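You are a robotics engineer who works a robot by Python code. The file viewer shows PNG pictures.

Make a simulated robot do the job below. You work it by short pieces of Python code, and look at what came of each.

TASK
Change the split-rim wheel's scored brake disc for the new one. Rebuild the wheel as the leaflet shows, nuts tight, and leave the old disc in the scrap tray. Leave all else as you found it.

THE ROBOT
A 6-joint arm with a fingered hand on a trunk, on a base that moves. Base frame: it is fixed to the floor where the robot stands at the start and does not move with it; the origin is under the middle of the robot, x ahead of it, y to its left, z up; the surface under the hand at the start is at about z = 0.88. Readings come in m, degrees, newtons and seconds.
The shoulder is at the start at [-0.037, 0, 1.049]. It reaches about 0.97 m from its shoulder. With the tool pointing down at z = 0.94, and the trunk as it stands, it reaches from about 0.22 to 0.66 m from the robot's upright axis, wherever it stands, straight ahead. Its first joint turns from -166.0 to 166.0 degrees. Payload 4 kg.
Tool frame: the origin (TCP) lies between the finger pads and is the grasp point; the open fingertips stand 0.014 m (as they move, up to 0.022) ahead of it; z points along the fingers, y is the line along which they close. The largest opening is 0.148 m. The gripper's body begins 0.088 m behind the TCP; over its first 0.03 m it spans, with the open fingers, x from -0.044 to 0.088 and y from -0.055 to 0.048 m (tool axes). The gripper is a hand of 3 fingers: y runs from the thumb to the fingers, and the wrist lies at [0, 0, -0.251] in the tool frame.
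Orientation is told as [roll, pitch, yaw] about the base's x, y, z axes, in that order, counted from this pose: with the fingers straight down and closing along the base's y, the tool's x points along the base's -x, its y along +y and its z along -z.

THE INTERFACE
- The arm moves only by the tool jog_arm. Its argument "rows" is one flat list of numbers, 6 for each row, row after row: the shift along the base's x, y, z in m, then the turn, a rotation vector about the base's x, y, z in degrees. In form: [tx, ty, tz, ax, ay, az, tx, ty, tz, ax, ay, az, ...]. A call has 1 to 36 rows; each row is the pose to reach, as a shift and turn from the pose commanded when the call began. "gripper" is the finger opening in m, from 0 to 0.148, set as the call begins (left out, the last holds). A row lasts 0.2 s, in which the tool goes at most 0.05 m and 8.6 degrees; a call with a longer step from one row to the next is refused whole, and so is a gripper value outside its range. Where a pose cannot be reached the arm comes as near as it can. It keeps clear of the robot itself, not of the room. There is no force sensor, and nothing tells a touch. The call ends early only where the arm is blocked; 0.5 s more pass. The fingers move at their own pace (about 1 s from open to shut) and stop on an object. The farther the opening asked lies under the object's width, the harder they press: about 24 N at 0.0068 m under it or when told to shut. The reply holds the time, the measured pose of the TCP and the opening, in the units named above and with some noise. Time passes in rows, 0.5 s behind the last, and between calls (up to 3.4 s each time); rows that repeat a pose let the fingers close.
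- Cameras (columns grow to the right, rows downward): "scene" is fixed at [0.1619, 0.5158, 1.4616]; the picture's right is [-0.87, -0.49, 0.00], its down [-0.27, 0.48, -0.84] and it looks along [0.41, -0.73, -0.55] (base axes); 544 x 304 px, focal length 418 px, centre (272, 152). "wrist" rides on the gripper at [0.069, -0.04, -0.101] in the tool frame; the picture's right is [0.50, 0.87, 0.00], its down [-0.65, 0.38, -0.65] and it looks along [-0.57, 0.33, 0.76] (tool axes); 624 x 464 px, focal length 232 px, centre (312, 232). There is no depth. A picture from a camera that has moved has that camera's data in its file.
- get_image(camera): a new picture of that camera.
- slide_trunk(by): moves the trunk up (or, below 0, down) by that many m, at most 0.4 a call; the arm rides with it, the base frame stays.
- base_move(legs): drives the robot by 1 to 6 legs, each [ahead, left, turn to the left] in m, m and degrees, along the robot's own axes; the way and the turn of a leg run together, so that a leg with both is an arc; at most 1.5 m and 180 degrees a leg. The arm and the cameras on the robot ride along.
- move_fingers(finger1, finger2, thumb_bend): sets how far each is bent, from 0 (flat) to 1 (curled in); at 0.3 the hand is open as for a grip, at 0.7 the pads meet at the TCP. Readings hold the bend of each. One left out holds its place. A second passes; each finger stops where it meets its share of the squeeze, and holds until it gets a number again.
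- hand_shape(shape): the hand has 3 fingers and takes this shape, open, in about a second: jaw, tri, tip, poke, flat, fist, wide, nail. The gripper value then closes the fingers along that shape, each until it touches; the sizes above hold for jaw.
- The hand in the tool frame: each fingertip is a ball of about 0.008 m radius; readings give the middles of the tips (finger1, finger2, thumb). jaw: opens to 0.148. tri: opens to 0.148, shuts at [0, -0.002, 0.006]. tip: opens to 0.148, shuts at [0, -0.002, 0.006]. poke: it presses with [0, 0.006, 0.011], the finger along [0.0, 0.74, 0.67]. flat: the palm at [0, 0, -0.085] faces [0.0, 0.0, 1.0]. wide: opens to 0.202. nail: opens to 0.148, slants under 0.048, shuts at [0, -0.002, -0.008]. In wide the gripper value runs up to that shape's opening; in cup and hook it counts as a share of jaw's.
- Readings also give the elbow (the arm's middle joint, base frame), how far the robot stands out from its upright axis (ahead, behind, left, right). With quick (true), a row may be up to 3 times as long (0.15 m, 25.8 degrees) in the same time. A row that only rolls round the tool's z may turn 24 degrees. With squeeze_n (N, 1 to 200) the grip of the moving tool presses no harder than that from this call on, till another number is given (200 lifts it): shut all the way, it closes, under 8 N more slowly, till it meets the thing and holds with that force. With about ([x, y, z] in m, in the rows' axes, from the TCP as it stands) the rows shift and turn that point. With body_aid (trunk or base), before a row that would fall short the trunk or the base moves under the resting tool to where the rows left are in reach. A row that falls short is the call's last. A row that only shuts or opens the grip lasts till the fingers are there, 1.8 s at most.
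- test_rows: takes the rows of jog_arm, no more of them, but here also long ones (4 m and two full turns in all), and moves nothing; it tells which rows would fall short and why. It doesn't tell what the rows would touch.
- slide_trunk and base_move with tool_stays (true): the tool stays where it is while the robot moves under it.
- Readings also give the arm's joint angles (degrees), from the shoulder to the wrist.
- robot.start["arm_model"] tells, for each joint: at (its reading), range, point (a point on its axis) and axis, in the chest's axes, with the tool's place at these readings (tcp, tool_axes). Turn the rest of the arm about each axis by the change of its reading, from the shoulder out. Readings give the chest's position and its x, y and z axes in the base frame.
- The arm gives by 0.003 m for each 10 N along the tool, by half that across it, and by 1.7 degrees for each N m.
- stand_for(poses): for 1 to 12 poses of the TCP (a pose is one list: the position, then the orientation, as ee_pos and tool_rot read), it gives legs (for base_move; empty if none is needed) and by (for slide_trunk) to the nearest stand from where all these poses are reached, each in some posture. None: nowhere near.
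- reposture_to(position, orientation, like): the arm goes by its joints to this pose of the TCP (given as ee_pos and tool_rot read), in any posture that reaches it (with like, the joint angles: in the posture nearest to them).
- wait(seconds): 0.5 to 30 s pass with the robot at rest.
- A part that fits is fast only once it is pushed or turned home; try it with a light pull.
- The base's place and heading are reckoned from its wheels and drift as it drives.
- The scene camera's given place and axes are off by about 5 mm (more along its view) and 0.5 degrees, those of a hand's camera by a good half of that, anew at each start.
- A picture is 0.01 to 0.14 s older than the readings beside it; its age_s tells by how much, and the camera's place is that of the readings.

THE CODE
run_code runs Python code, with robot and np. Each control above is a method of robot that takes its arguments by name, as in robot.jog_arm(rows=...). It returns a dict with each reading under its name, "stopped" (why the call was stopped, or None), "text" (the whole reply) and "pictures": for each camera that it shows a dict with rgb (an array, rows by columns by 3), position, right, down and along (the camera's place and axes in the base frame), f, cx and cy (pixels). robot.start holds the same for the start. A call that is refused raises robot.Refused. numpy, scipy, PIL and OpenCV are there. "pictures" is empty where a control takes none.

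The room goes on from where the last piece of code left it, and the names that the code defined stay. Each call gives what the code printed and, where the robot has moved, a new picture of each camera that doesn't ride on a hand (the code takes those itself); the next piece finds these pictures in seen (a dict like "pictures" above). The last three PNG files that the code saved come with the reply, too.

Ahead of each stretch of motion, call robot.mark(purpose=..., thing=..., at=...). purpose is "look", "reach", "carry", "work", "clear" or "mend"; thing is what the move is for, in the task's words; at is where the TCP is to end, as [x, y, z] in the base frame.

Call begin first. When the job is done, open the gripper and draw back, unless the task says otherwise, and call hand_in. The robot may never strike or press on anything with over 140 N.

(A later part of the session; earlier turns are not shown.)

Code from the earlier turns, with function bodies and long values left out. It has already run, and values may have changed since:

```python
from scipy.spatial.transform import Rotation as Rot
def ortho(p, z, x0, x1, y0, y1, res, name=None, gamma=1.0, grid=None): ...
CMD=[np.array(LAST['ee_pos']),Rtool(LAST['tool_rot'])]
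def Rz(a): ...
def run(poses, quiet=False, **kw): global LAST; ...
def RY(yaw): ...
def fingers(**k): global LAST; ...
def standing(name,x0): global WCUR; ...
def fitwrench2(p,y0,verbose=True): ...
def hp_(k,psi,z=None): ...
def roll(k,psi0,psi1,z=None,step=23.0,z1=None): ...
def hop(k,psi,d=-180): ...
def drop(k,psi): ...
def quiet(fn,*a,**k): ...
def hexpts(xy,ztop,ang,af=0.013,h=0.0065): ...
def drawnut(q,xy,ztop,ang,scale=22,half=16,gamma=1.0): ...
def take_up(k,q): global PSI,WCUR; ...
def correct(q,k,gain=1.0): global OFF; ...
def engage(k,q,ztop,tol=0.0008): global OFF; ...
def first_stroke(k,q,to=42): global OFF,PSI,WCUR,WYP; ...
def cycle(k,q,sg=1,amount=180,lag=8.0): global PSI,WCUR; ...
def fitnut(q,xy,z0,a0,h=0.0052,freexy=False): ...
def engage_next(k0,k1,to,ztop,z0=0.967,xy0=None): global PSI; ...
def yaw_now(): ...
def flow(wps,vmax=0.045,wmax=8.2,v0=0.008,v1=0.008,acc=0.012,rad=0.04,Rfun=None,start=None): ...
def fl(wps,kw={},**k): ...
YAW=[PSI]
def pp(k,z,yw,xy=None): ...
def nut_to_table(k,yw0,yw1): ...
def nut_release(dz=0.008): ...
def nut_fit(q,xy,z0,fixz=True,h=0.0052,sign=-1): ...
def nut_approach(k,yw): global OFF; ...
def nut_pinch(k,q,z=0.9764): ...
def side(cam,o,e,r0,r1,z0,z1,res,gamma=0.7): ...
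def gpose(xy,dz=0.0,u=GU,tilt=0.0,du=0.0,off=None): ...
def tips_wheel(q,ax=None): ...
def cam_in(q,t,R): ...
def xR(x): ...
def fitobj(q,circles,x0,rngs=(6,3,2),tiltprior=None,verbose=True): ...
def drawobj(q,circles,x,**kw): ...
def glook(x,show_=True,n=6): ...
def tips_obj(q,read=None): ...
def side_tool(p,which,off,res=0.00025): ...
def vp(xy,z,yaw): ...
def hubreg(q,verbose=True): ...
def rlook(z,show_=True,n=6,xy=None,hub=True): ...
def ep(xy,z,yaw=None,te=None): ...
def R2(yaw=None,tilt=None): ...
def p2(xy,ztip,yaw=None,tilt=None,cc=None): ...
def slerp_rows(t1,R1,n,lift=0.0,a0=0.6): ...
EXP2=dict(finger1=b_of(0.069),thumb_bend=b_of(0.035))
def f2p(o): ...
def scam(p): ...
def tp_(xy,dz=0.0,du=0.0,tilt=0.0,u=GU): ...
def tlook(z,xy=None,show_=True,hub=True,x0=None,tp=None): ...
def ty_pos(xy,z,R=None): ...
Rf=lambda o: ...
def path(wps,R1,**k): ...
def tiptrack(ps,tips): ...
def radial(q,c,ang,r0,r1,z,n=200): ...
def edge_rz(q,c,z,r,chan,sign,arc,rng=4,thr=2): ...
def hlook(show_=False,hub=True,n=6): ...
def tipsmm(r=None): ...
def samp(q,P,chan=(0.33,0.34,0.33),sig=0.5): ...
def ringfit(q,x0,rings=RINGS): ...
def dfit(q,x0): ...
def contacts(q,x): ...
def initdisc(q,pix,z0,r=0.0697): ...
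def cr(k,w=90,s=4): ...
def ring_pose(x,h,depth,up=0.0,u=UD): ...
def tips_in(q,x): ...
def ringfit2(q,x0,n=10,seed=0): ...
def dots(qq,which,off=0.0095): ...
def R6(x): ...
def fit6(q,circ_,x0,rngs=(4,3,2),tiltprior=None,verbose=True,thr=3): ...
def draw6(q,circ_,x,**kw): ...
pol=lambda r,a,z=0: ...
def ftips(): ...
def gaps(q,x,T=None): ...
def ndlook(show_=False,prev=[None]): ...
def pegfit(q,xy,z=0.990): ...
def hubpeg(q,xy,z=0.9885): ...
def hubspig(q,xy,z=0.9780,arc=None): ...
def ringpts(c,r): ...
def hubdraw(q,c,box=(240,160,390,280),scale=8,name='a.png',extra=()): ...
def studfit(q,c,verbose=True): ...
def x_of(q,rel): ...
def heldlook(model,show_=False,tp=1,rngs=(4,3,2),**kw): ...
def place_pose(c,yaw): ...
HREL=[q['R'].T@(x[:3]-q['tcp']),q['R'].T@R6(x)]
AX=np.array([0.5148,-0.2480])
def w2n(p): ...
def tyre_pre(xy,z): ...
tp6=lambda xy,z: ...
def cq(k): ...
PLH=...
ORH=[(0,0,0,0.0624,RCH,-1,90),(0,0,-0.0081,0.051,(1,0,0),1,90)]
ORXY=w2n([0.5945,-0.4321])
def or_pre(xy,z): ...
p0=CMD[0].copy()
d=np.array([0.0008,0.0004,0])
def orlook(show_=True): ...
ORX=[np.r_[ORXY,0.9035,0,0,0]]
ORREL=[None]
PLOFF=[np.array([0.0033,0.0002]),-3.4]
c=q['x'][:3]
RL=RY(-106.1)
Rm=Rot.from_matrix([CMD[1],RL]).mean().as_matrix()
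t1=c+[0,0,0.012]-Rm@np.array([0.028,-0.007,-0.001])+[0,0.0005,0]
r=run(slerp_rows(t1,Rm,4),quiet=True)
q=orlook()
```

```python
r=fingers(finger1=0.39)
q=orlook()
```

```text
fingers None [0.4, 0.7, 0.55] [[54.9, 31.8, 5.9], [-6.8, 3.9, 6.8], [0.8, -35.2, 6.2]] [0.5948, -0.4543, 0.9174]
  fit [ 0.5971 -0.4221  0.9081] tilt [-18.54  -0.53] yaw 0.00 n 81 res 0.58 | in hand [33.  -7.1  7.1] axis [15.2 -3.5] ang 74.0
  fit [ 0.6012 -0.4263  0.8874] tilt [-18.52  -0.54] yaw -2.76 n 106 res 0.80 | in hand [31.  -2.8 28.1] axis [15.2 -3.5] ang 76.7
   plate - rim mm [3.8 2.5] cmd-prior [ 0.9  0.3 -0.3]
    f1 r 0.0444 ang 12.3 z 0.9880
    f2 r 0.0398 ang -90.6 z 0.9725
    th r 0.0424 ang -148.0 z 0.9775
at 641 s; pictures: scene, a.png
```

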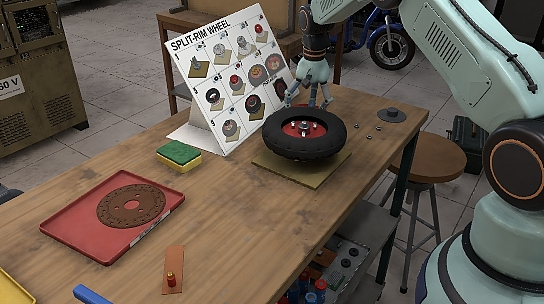

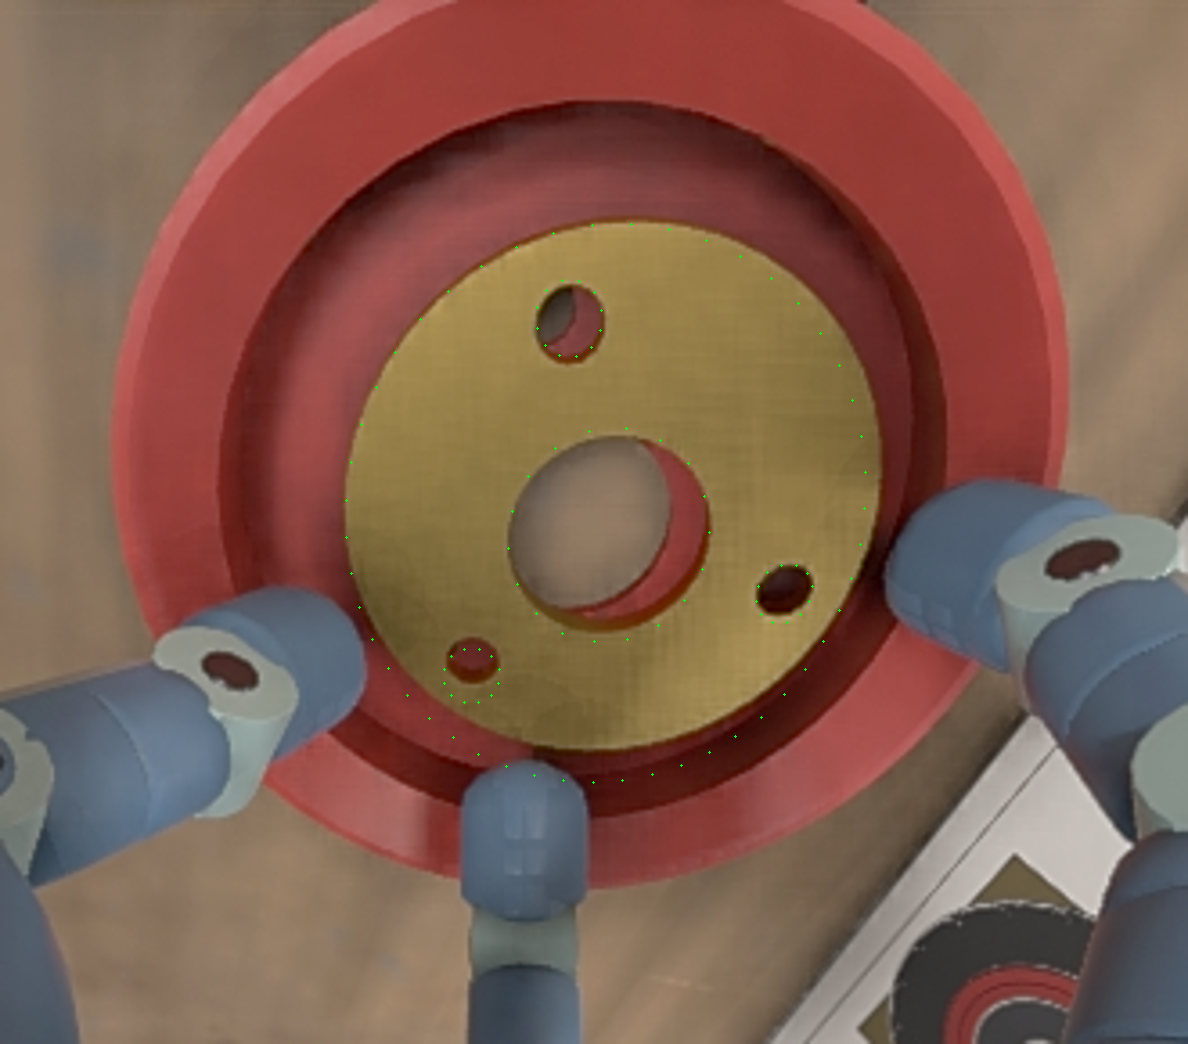

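```python
ORREL[0]=None; ORX[0]=np.r_[0.596,-0.4265,0.9035,0,0,0]; PLOFF[:]=[np.array([0.005,0.001]),-5.0]
q=hlook(hub=False); xr=fit6(q,ORH,ORX[0],rngs=(8,5,3,2),tiltprior=0.3); ORX[0]=xr
q=orlook()
def rimholes(q,xr,yaws=np.arange(-14,4,0.5)):
    """the rim's own hole angle, from the edges of its holes seen through the plate"""
    pass
xr=q['xr']; xp=q['xp']
ortho(q,xr[2]-0.0195,xr[0]-0.05,xr[0]+0.05,xr[1]-0.05,xr[1]+0.05,0.0001,'b.png',0.6);
```

```text
fit [ 0.5957 -0.4273  0.9033] tilt [-0.4 -0.2] yaw 0.00 n 137 res 0.30 | in hand [27.8 -7.2 12.2] axis [-2.   1.7] ang 74.1
  fit [ 0.5957 -0.4273  0.9033] tilt [-0.44 -0.26] yaw 0.00 n 137 res 0.28 | in hand [27.8 -7.2 12.2] axis [-1.9  1.7] ang 74.1
  fit [ 0.601  -0.4263  0.8881] tilt [-0.34 -0.25] yaw -1.64 n 162 res 0.13 | in hand [30.8 -3.  27.4] axis [-2.   1.7] ang 75.7
   plate - rim mm [5.2 1.1] cmd-prior [ 0.9  0.3 -0.3]
    f1 r 0.0474 ang 19.2 z 0.9899
    f2 r 0.0361 ang -88.3 z 0.9903
    th r 0.0389 ang -152.3 z 0.9895
at 641 s; pictures: a.png, b.png
```

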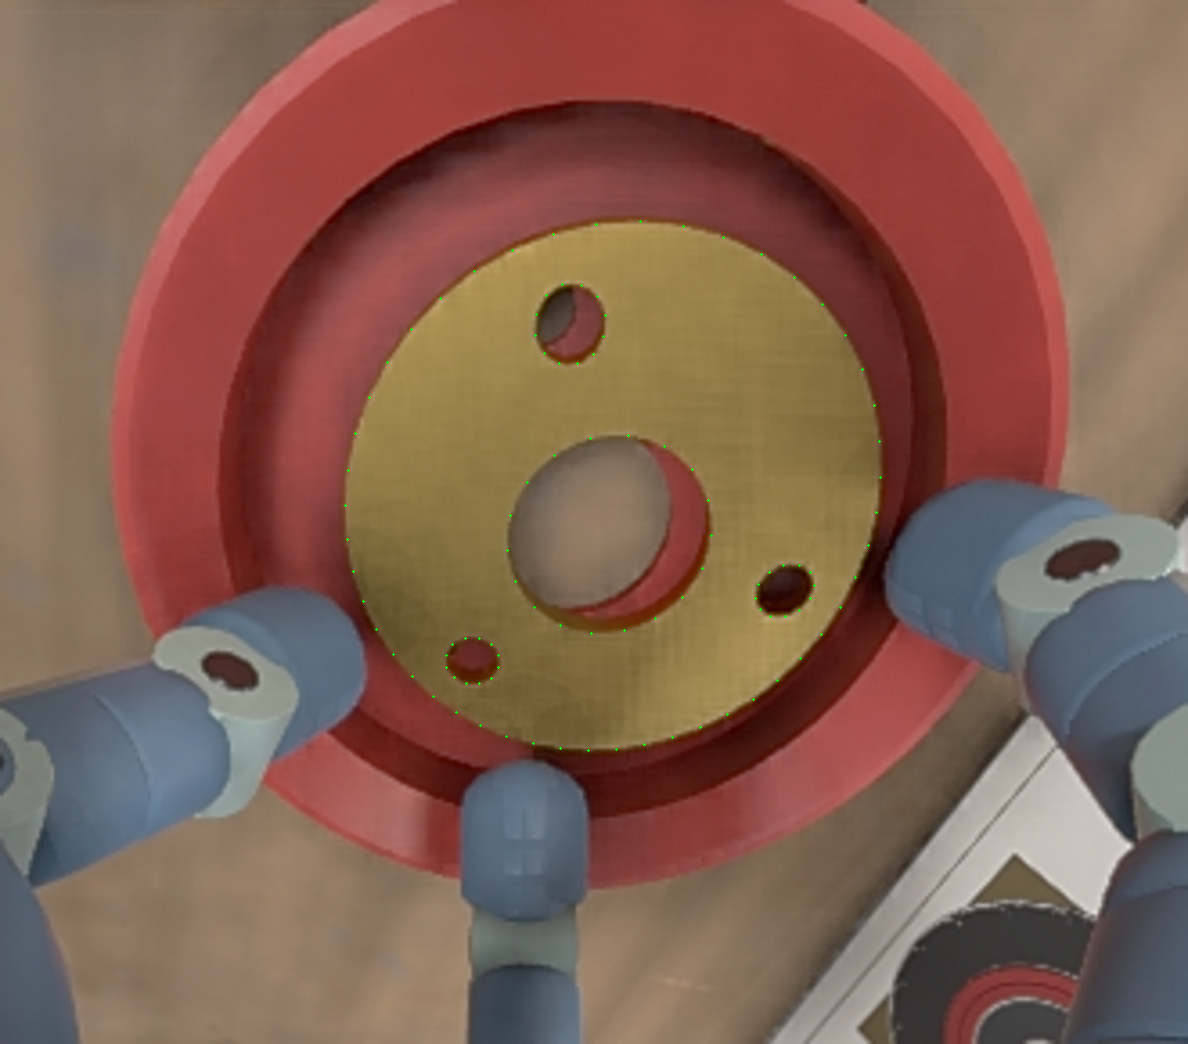

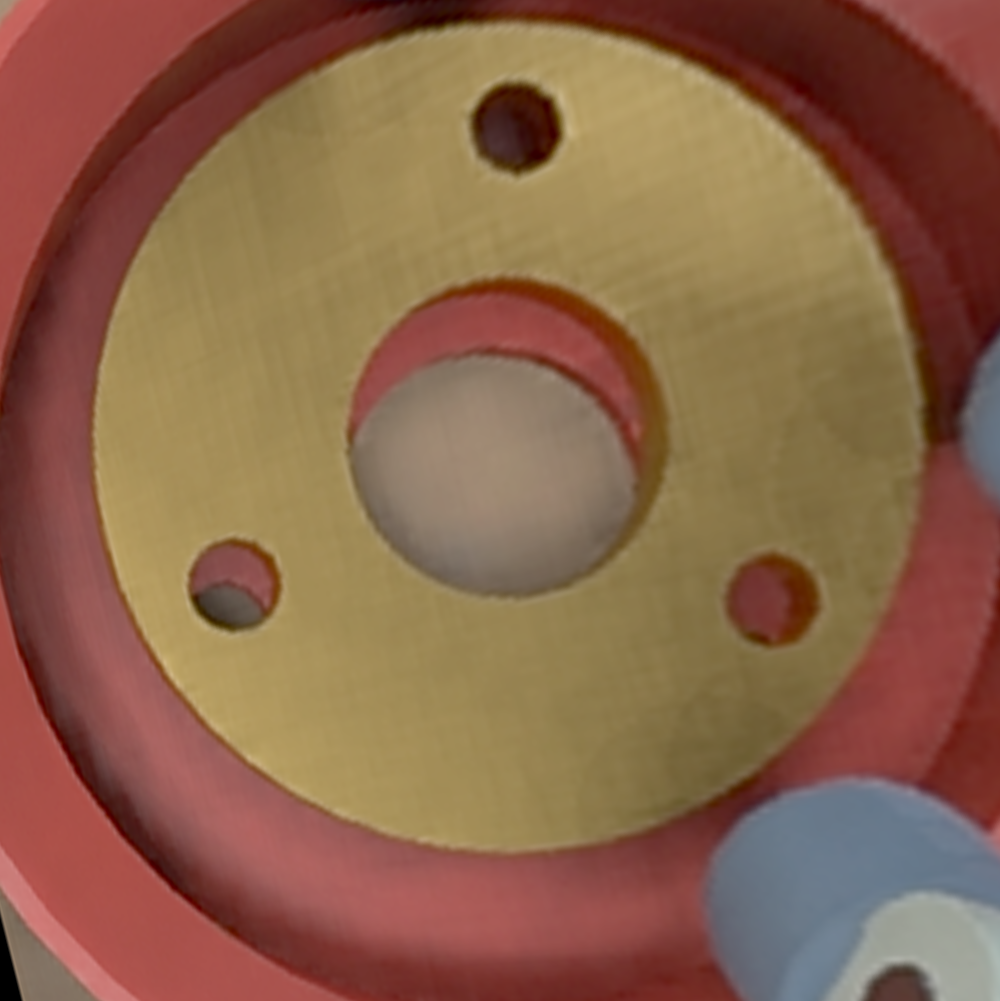

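```python
YO=-106.0; ORC=xr[:3].copy()
robot.mark(purpose='mend',thing='outer rim half',at=[float(v) for v in ORC])
p0=CMD[0].copy(); off=np.array([0.0005,0.0003,0])
up=np.r_[ORC[:2],0.934]+off
r=run(path([(p0+[0,0.004,0.014],0.3),(up,1)],RY(YO),v0=0.008,v1=0.008,rad=0.008,vmax=0.02),quiet=True); YAW[0]=YO
r=run([(up,CMD[1]),(up+[0,0,-0.002],CMD[1]),(up+[0,0,-0.007],CMD[1]),(up+[0,0,-0.016],CMD[1]),(up+[0,0,-0.025],CMD[1]),(up+[0,0,-0.030],CMD[1])],quiet=True,gripper=0.14); print(r['bend'],tipsmm())
ORREL[0]=None; ORX[0]=xr.copy(); q=orlook(False); draw6(q,ORH,q['xr'],scale=2,gamma=0.8);
```

```text
err mm [-0.1  0.2 -0.5] deg [0.1 0.1 0.2] w 0.0733
   err mm [1.5 1.  1. ] deg [ 0.1 -0.   0.2] w 0.1406
[0.32, 0.32, 0.32] [[67.0, 39.0, 5.9], [-67.0, 39.4, 6.4], [0.1, -78.3, 5.6]]
  fit [ 0.5966 -0.4274  0.9038] tilt [-0.33 -0.14] yaw 0.00 n 180 res 0.26 | in hand [-0.6 -1.   0.9] axis [ 0.4 -0.2] ang 74.1
  fit [ 0.6018 -0.4261  0.8886] tilt [-0.17 -0.2 ] yaw -1.50 n 162 res 0.18 | in hand [ 2.1  3.6 16.1] axis [ 0.2 -0.2] ang 75.6
   plate - rim mm [5.2 1.4] cmd-prior [-1.5  0.  -0.6]
    f1 r 0.0786 ang 43.5 z 0.9787
    f2 r 0.0777 ang -74.5 z 0.9773
    th r 0.0773 ang 163.6 z 0.9789
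at 644 s; pictures: scene, a.png
```

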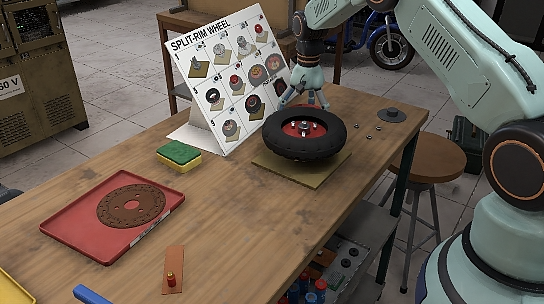

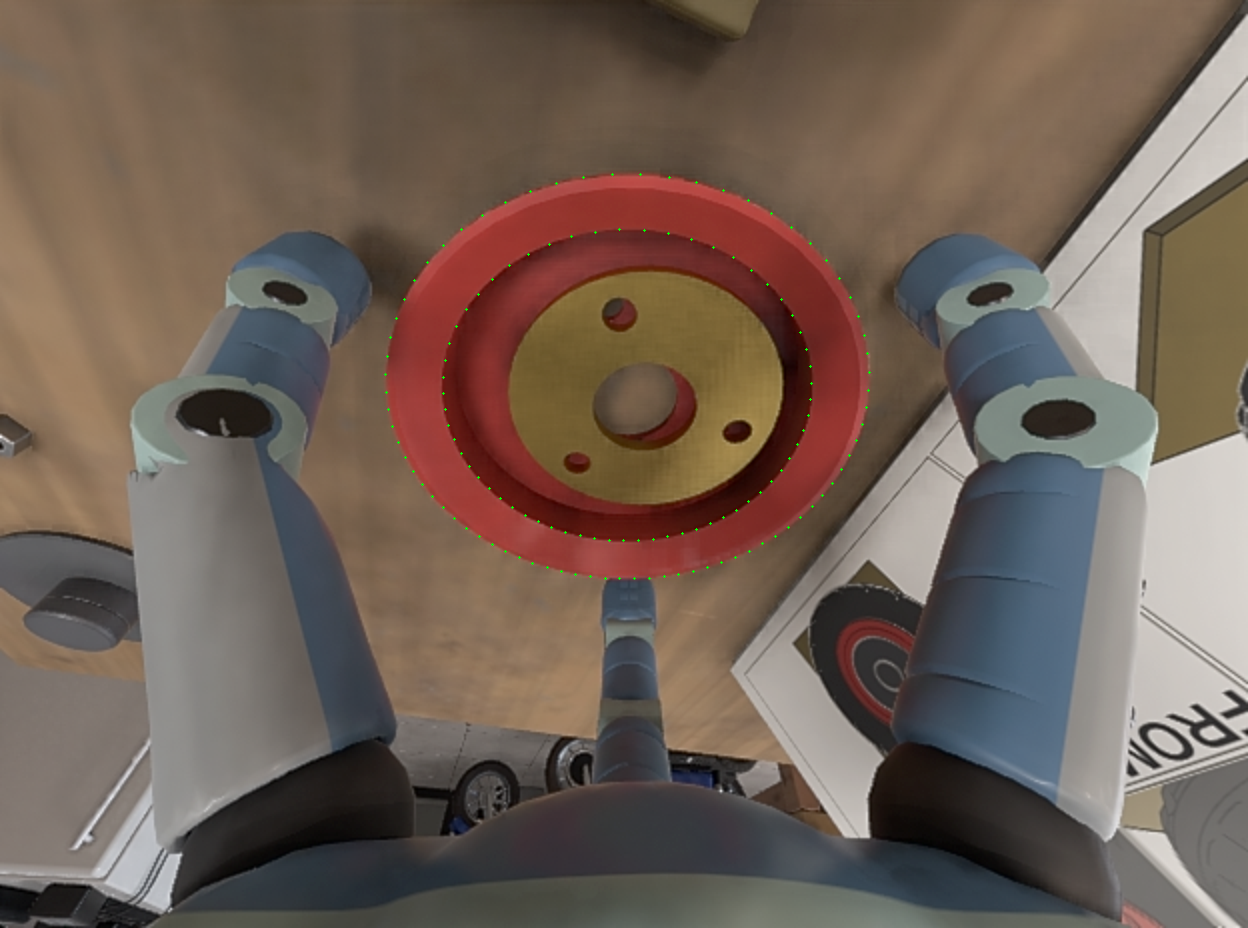

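```python
import inspect
q=orlook(True)
```

```text
  fit [ 0.5966 -0.4274  0.9038] tilt [-0.35 -0.13] yaw 0.00 n 180 res 0.26 | in hand [-0.6 -1.   0.9] axis [ 0.4 -0.2] ang 74.1
  fit [ 0.6018 -0.4261  0.8886] tilt [-0.18 -0.17] yaw -1.48 n 162 res 0.14 | in hand [ 2.1  3.6 16.1] axis [ 0.2 -0.2] ang 75.6
   plate - rim mm [5.2 1.4] cmd-prior [-1.5  0.  -0.6]
    f1 r 0.0786 ang 43.5 z 0.9787
    f2 r 0.0777 ang -74.5 z 0.9772
    th r 0.0773 ang 163.6 z 0.9790
at 644 s; pictures: a.png
```

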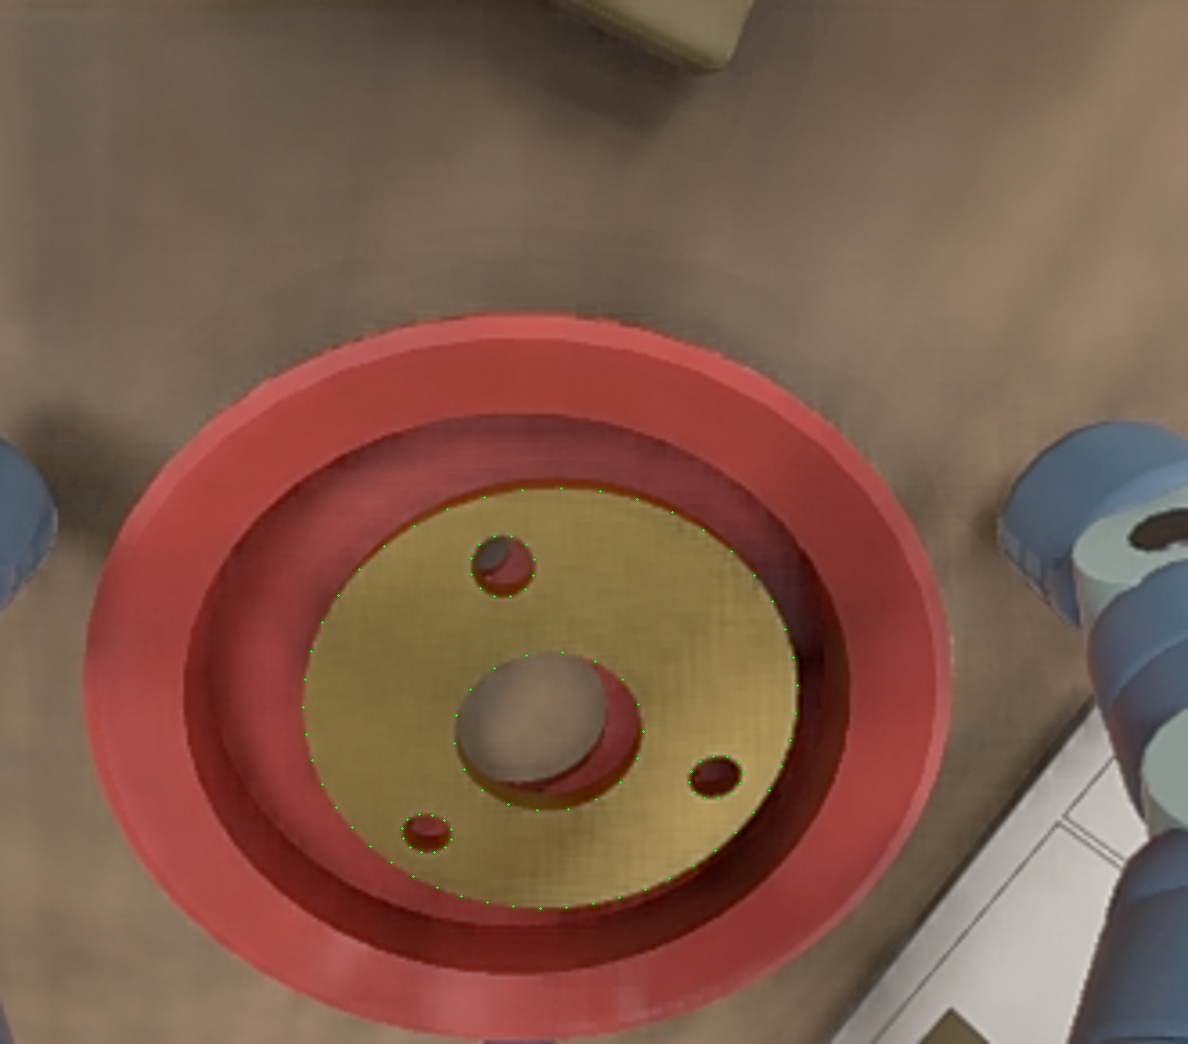

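```python
robot.mark(purpose='reach',thing='outer rim half',at=[float(v) for v in CMD[0]])
r=fingers(finger1=0.42,finger2=0.42,thumb_bend=0.45)
q=orlook(False)
draw6(q,ORH,q['xr'],scale=2,gamma=0.9)
```

```text
fingers None [0.39, 0.37, 0.38] [[55.3, 34.0, 6.6], [-60.0, 35.0, 5.2], [0.6, -64.7, 6.7]] [0.5966, -0.4263, 0.9028]
  fit [ 0.597  -0.4292  0.9035] tilt [-0.51 -0.7 ] yaw 0.00 n 177 res 0.24 | in hand [-1.9  0.8 -0.5] axis [ 0.4 -0.9] ang 74.1
  fit [ 0.6023 -0.4279  0.8882] tilt [-0.43 -0.74] yaw -1.45 n 162 res 0.16 | in hand [ 0.7  5.7 14.7] axis [ 0.3 -0.9] ang 75.6
   plate - rim mm [5.2 1.4] cmd-prior [-0.5  0.1  1. ]
    f1 r 0.0661 ang 44.1 z 0.9762
    f2 r 0.0673 ang -75.5 z 0.9767
    th r 0.0657 ang 161.9 z 0.9773
at 646 s; pictures: scene, a.png
```

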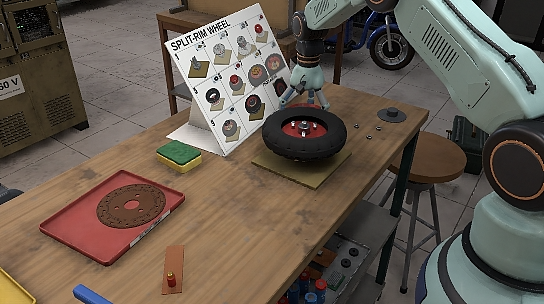

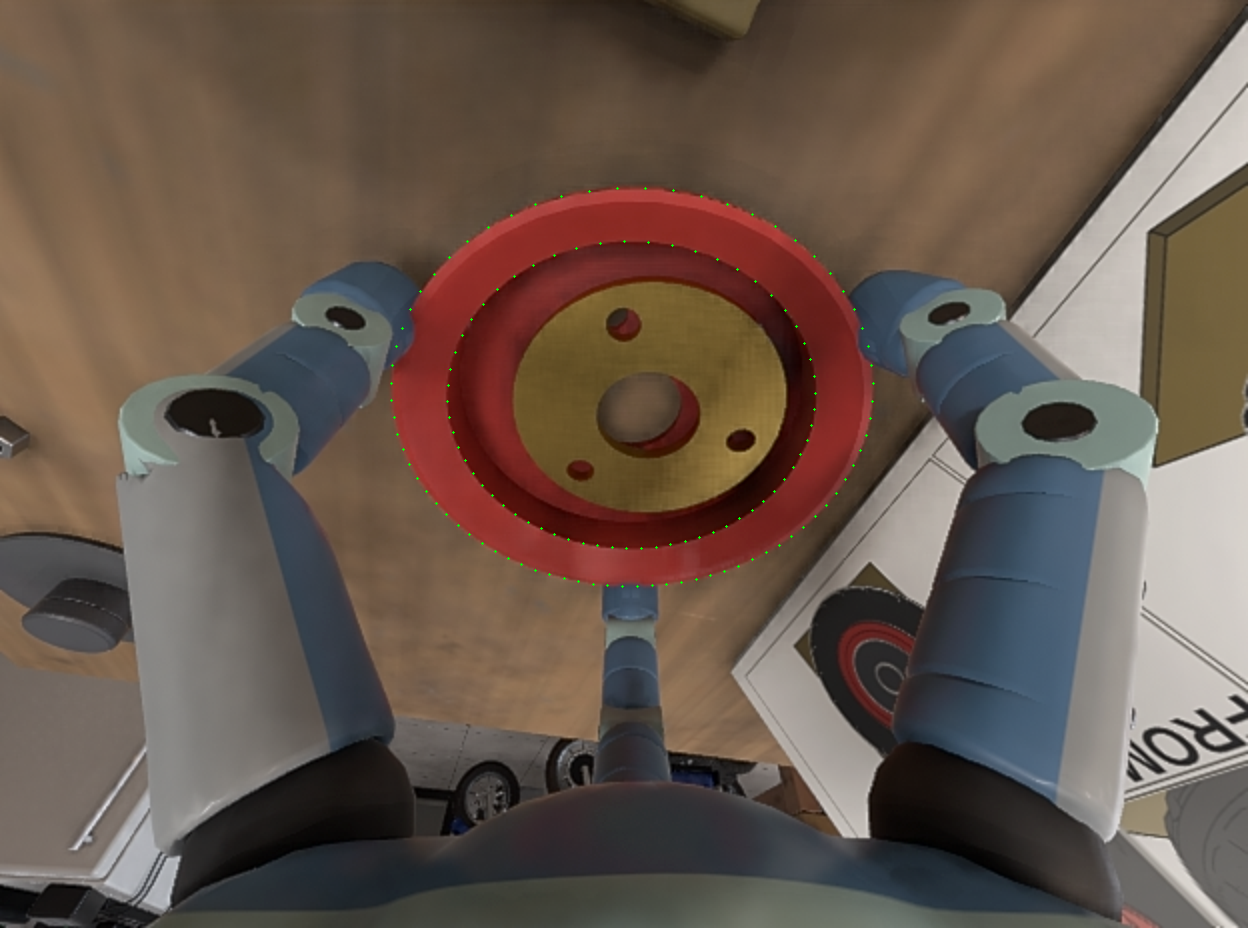

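```python
robot.mark(purpose='carry',thing='outer rim half',at=[0.5148,-0.248,0.998])
YAW[0]=-106
p=CMD[0].copy()
r=fl([(p+[0,0,0.03],-106,0.012)],v0=0.004,v1=0.006,acc=0.004)
q=orlook(False)
print(tipsmm())
```

```text
err mm [0.6 0.8 1.9] deg [0.1 0.1 0.2] w 0.0979
   rows 4 t 647.1 pos [0.5968, -0.4262, 0.9359] rot [-0.1, 0.1, -105.8] bend [0.39, 0.37, 0.38] q7 -20.8
  fit [ 0.597  -0.4289  0.9353] tilt [-0.77 -0.89] yaw 0.00 n 177 res 0.28 | in hand [-2.1  1.  -0.3] axis [ 0.6 -1.2] ang 74.1
  fit [ 0.6024 -0.4277  0.9202] tilt [-0.39 -0.96] yaw -1.56 n 158 res 0.15 | in hand [ 0.5  5.9 14.7] axis [ 0.2 -1.2] ang 75.7
   plate - rim mm [5.2 1.4] cmd-prior [-0.4 -0.4 -0.9]
    f1 r 0.0662 ang 44.3 z 0.9764
    f2 r 0.0671 ang -75.5 z 0.9766
    th r 0.0659 ang 161.7 z 0.9778
[[55.3, 34.0, 6.6], [-60.0, 35.0, 5.2], [0.6, -64.7, 6.7]]
at 647 s; pictures: scene
```

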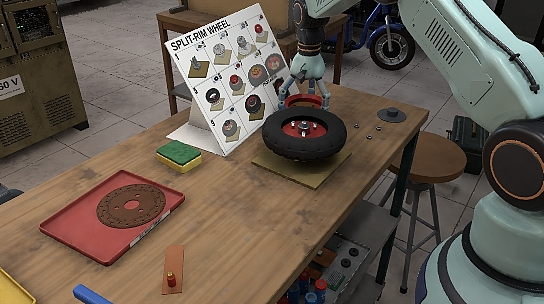

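```python
off=CMD[1]@ORREL[0]; print(off)
tgt=np.r_[AX[:2],1.016]-off+np.array([-0.0005,-0.0004,-0.0005])
p=CMD[0].copy()
r=fl([(np.r_[p[:2],1.03],-106,0.03),(np.r_[tgt[:2],1.03],-106,0.035),(tgt,-106,0.012)],v0=0.006,v1=0.004,acc=0.006,rad=0.025)
q=orlook(False)
print(tipsmm())
print('peg',hubpeg(q,AX[:2]))
hubdraw(q,AX[:2],box=(230,110,410,290),scale=6)
```

```text
[ 0.000374   -0.00225783  0.00031551]
   err mm [ 0.1  0.  -0.9] deg [0.1 0.1 0.2] w 0.0977
   rows 14 t 650.2 pos [0.514, -0.2461, 1.0143] rot [-0.1, 0.1, -105.8] bend [0.4, 0.37, 0.38] q7 -9.0
  fit [ 0.515  -0.2493  1.0144] tilt [-0.79 -1.21] yaw 0.00 n 178 res 0.27 | in hand [-2.3  1.2 -0.4] axis [ 0.5 -1.5] ang 74.1
  fit [ 0.5206 -0.2482  0.9991] tilt [-0.74 -1.23] yaw -1.13 n 162 res 0.20 | in hand [ 0.2  6.3 14.9] axis [ 0.5 -1.5] ang 75.3
   plate - rim mm [5.2 1.3] cmd-prior [-0.6  0.6  1.2]
    f1 r 0.0663 ang 44.7 z 0.9761
    f2 r 0.0675 ang -74.7 z 0.9761
    th r 0.0661 ang 161.6 z 0.9780
[[55.3, 34.0, 6.6], [-60.1, 36.3, 5.4], [0.6, -64.7, 6.7]]
peg [ 0.51394314 -0.24710027]
at 650 s; pictures: scene, a.png
```

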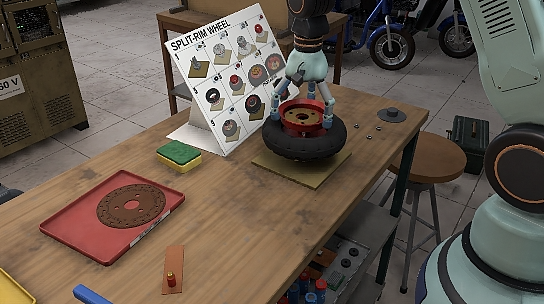

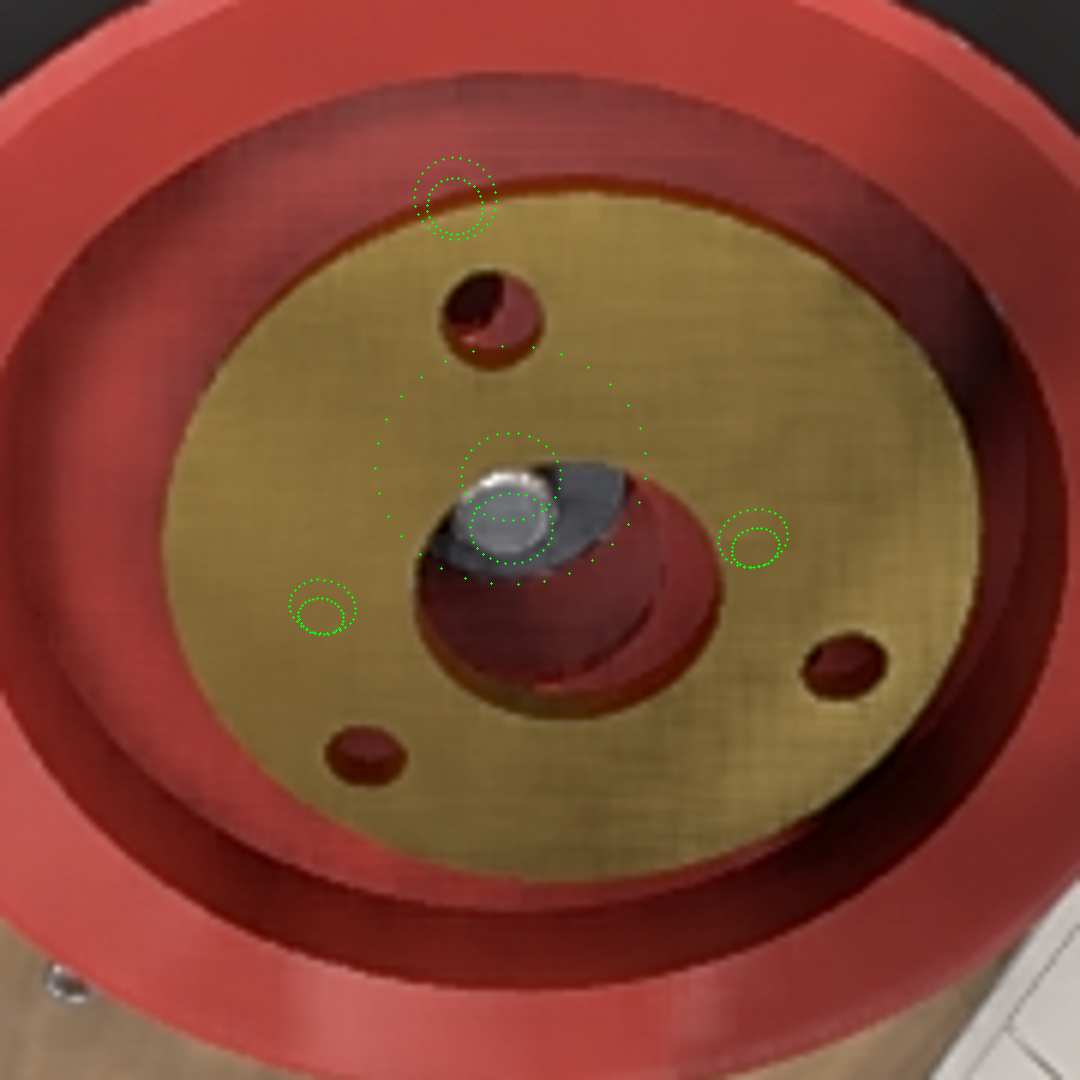

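```python
def or_rel(q):
    x=q['xr'].copy(); x[3:5]=(q['xr'][3:5]+q['xp'][3:5])/2; x[5]=q['xp'][5]-3.2
    HREL[:]=[q['R'].T@(x[:3]-q['tcp']),q['R'].T@R6(x)]; return x
x=or_rel(q); print(x)
c=np.array([0.5141,-0.2474,1.0045])
pt,Rt=place_pose(c,-4.8)
# carry the present cmd-vs-true offsets
dR=CMD[1]@q['R'].T; dp=CMD[0]-q['tcp']; print(np.round(dp*1000,1),Rot.from_matrix(dR).as_rotvec(degrees=True))
ps=path([(pt+dp*[1,1,0.5],1.0,0.005)],dR@Rt,v0=0.003,v1=0.003)
r=run(ps,quiet=True)
q=orlook(False)
print('peg',hubpeg(q,AX[:2]),'spig',hubspig(q,AX[:2]))
hubdraw(q,hubpeg(q,AX[:2]),box=(250,130,400,270),scale=7.5)
```

```text
[ 0.51501504 -0.24933552  1.01443071 -0.76149252 -1.22171659 -4.32961612]
[-0.6  0.6  1.2] [-0.13907647 -0.04784938 -0.14741255]
   err mm [ 0.8  1.2 -0.5] deg [-0.  -0.1 -0. ] w 0.0977
  fit [ 0.5142 -0.2465  1.0043] tilt [-0.04 -0.08] yaw 0.01 n 177 res 0.18 | in hand [-2.3  1.2 -0.6] axis [ 0.4 -1.4] ang 73.5
  fit [ 0.5195 -0.2453  0.9889] tilt [-0.01 -0.12] yaw -1.84 n 162 res 0.19 | in hand [ 0.2  6.3 14.8] axis [ 0.4 -1.4] ang 75.4
   plate - rim mm [5.2 1.2] cmd-prior [-0.7 -0.3  0.9]
    f1 r 0.0663 ang 44.0 z 0.9759
    f2 r 0.0675 ang -75.3 z 0.9761
    th r 0.0662 ang 160.9 z 0.9778
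peg [ 0.51384726 -0.24610727] spig [ 0.51362009 -0.24694606]
at 651 s; pictures: scene, a.png
```

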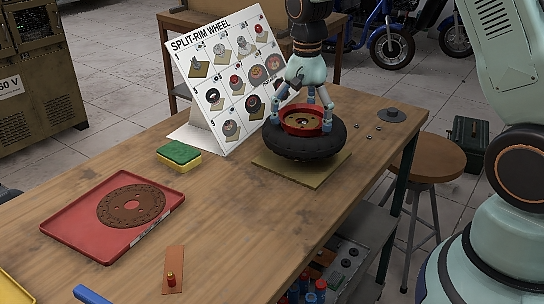

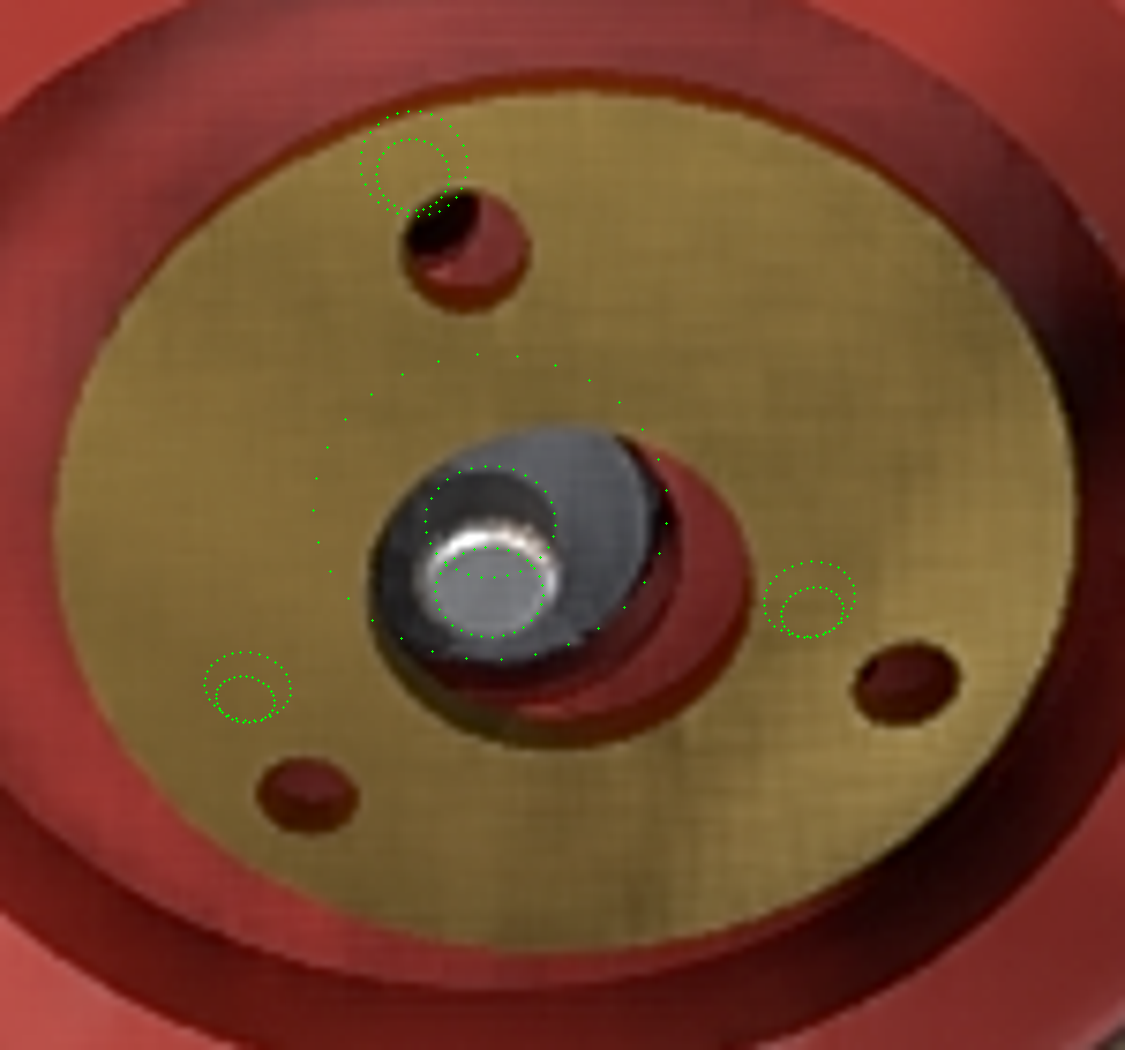

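```python
p=CMD[0].copy(); R=Rz(0.2)@CMD[1]
ps=[(p+[-0.0004,0,-0.002],R),(p+[-0.0004,0,-0.0045],R),(p+[-0.0004,0,-0.007],R)]
r=run(ps,quiet=True)
q=orlook(False)
print('peg',hubpeg(q,AX[:2]),'spig',hubspig(q,AX[:2]), tipsmm())
hubdraw(q,hubpeg(q,AX[:2]),box=(250,130,400,270),scale=7.5)
```

```text
err mm [ 0.5  0.4 -0.5] deg [ 0.1 -0.1 -0.1] w 0.0972
  fit [ 0.5139 -0.2476  0.9988] tilt [-0.05 -0.13] yaw 0.00 n 177 res 0.15 | in hand [-2.4  1.3 -0.8] axis [ 0.5 -1.4] ang 73.6
  fit [ 0.5191 -0.2461  0.9836] tilt [-0.08  0.14] yaw -1.99 n 162 res 0.16 | in hand [ 0.4  6.1 14.3] axis [ 0.6 -1.1] ang 75.6
   plate - rim mm [5.1 1.5] cmd-prior [-0.7  0.7 -0.4]
    f1 r 0.0651 ang 44.9 z 0.9761
    f2 r 0.0674 ang -75.2 z 0.9759
    th r 0.0662 ang 161.0 z 0.9776
peg [ 0.51423221 -0.24664314] spig [ 0.51429817 -0.24735438] [[54.6, 32.8, 6.3], [-60.1, 36.3, 5.4], [0.6, -64.7, 6.7]]
at 652 s; pictures: scene, a.png
```

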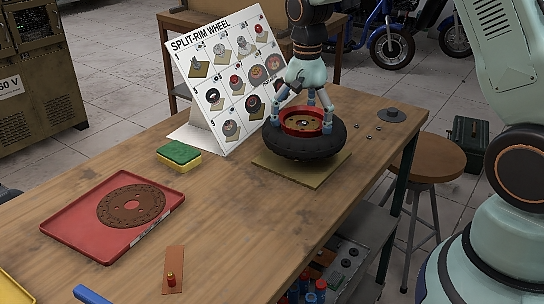

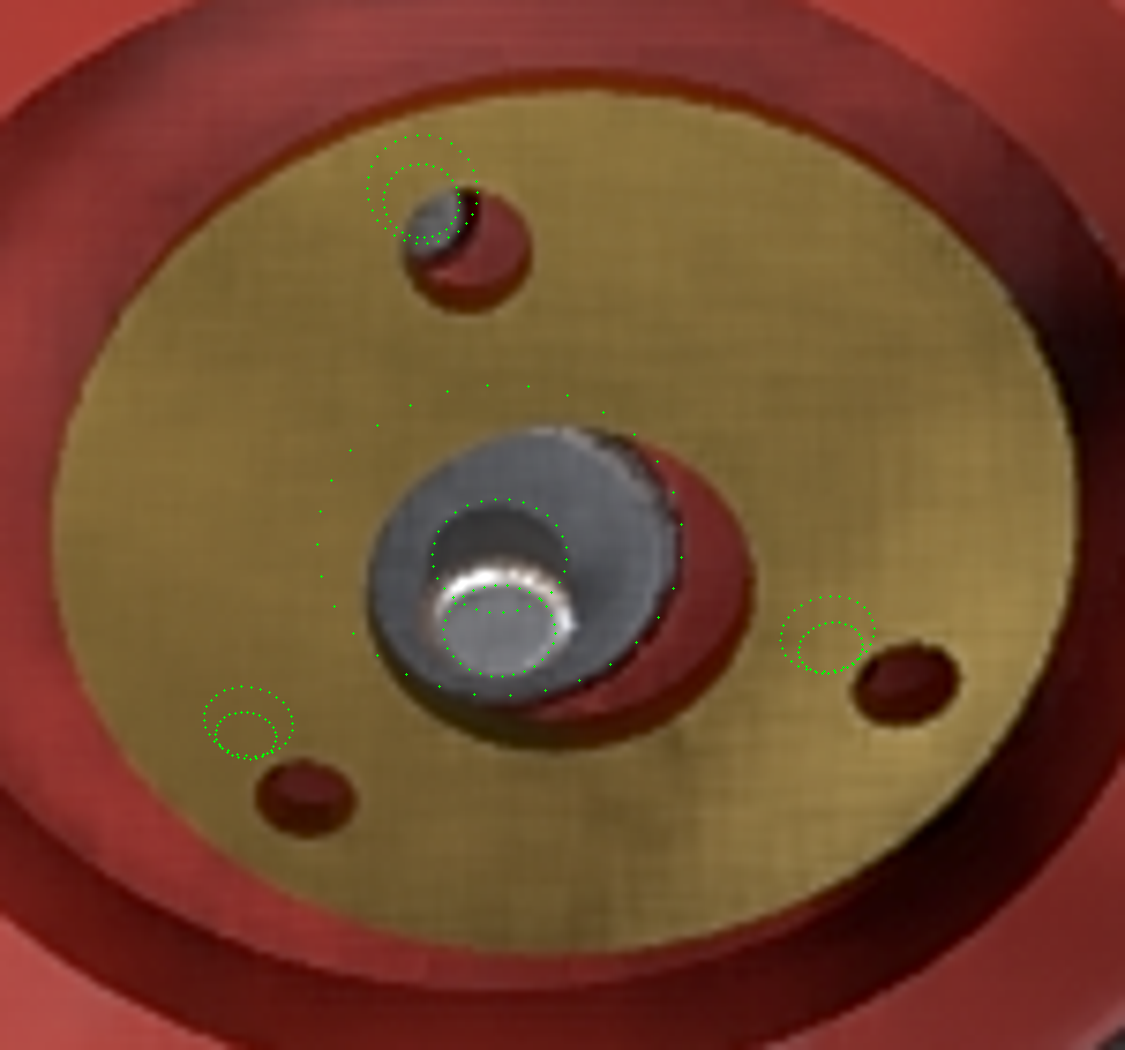

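```python
robot.mark(purpose='clear',thing='outer rim half',at=[float(v) for v in CMD[0]])
r=fingers(finger1=0.34,finger2=0.34,thumb_bend=0.34)
q=hlook(hub=False)
xr=fit6(q,ORH,np.r_[0.5142,-0.247,0.9834,0,0,0],rngs=(9,5,3,2),tiltprior=3)
xp=fit6(q,PLH,np.r_[0.5191,-0.2461,0.983,0,0,-2],rngs=(9,5,3,2),tiltprior=3)
draw6(q,PLH,xp,scale=2,gamma=0.9)
```

```text
fingers None [0.34, 0.34, 0.34] [[64.5, 37.8, 5.8], [-64.9, 37.6, 6.2], [0.1, -75.3, 6.8]] [0.5132, -0.2437, 0.9972]
  fit [ 0.5143 -0.248   0.9828] tilt [-0.16 -0.17] yaw -0.00 n 180 res 0.12 | in hand [-2.9  1.9 14.7] axis [ 0.5 -1.1] ang 73.6
  fit [ 0.5193 -0.2459  0.983 ] tilt [-0.41  1.32] yaw -2.10 n 162 res 0.15 | in hand [ 0.4  6.2 14.5] axis [1.1 0.2] ang 75.8
at 653 s; pictures: scene, a.png
```

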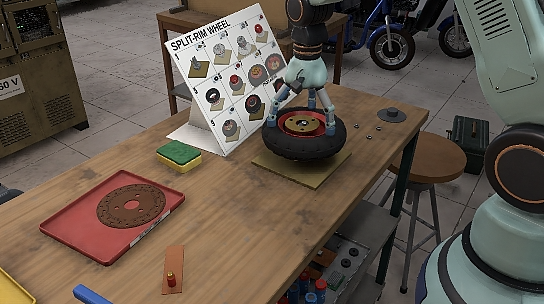

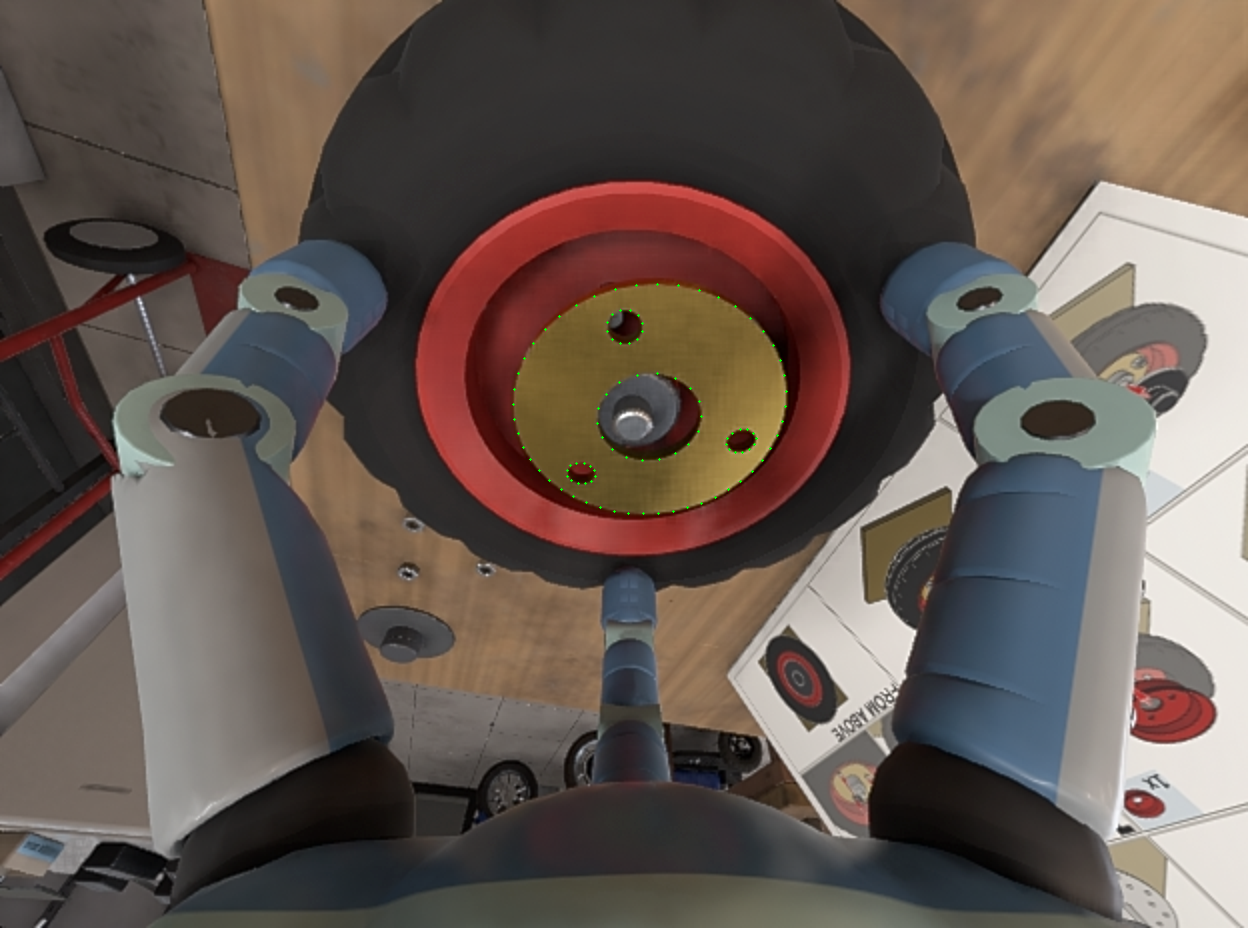

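```python
robot.mark(purpose='reach',thing='gold plate',at=[0.5193,-0.2459,0.997])
dp=CMD[0]-q['tcp']; print(np.round(dp*1000,1))
PC=xp[:2].copy()
R=RY(-106)
p0=CMD[0].copy()
ps=path([(np.r_[p0[:2]+0.3*(PC-p0[:2]),1.006],1.0,0.008)],R,v0=0.006,v1=0.006)
r=run(ps,quiet=True); YAW[0]=-106
p0=CMD[0].copy(); t=np.r_[PC+[-0.0005,0],1.0015]
ps=[(p0+(t-p0)*np.array([s,s,max(0,s*2-1)]),R) for s in (0.2,0.4,0.6,0.8,1.0)]
r=run(ps,quiet=True,gripper=0.032)
print(tipsmm())
q=hlook(hub=False)
xp=fit6(q,PLH,xp,rngs=(5,3,2),tiltprior=3)
xr=fit6(q,ORH,xr,rngs=(5,3,2),tiltprior=3)
print(np.round((CMD[0]-q['tcp'])*1000,1))
draw6(q,PLH,xp,scale=2,gamma=0.9)
```

```text
[-0.9  0.6  0.2]
   err mm [ 1.8 -0.9  0.1] deg [ 0.1 -0.2 -0. ] w 0.1142
   err mm [0.1 0.6 0.5] deg [ 0.2 -0.2 -0. ] w 0.0321
[[21.2, 11.1, 5.9], [-21.3, 12.1, 5.2], [-0.5, -24.1, 5.7]]
  fit [ 0.5189 -0.2468  0.9839] tilt [-0.61  1.53] yaw -1.98 n 130 res 0.22 | in hand [-0.5  0.2 18. ] axis [1.2 1.4] ang 76.0
  fit [ 0.5138 -0.2488  0.984 ] tilt [-0.25 -0.07] yaw -0.00 n 144 res 0.13 | in hand [-3.8 -4.1 17.9] axis [ 0.4 -0. ] ang 74.0
[ 0.1  0.4 -0.4]
at 658 s; pictures: scene, a.png
```

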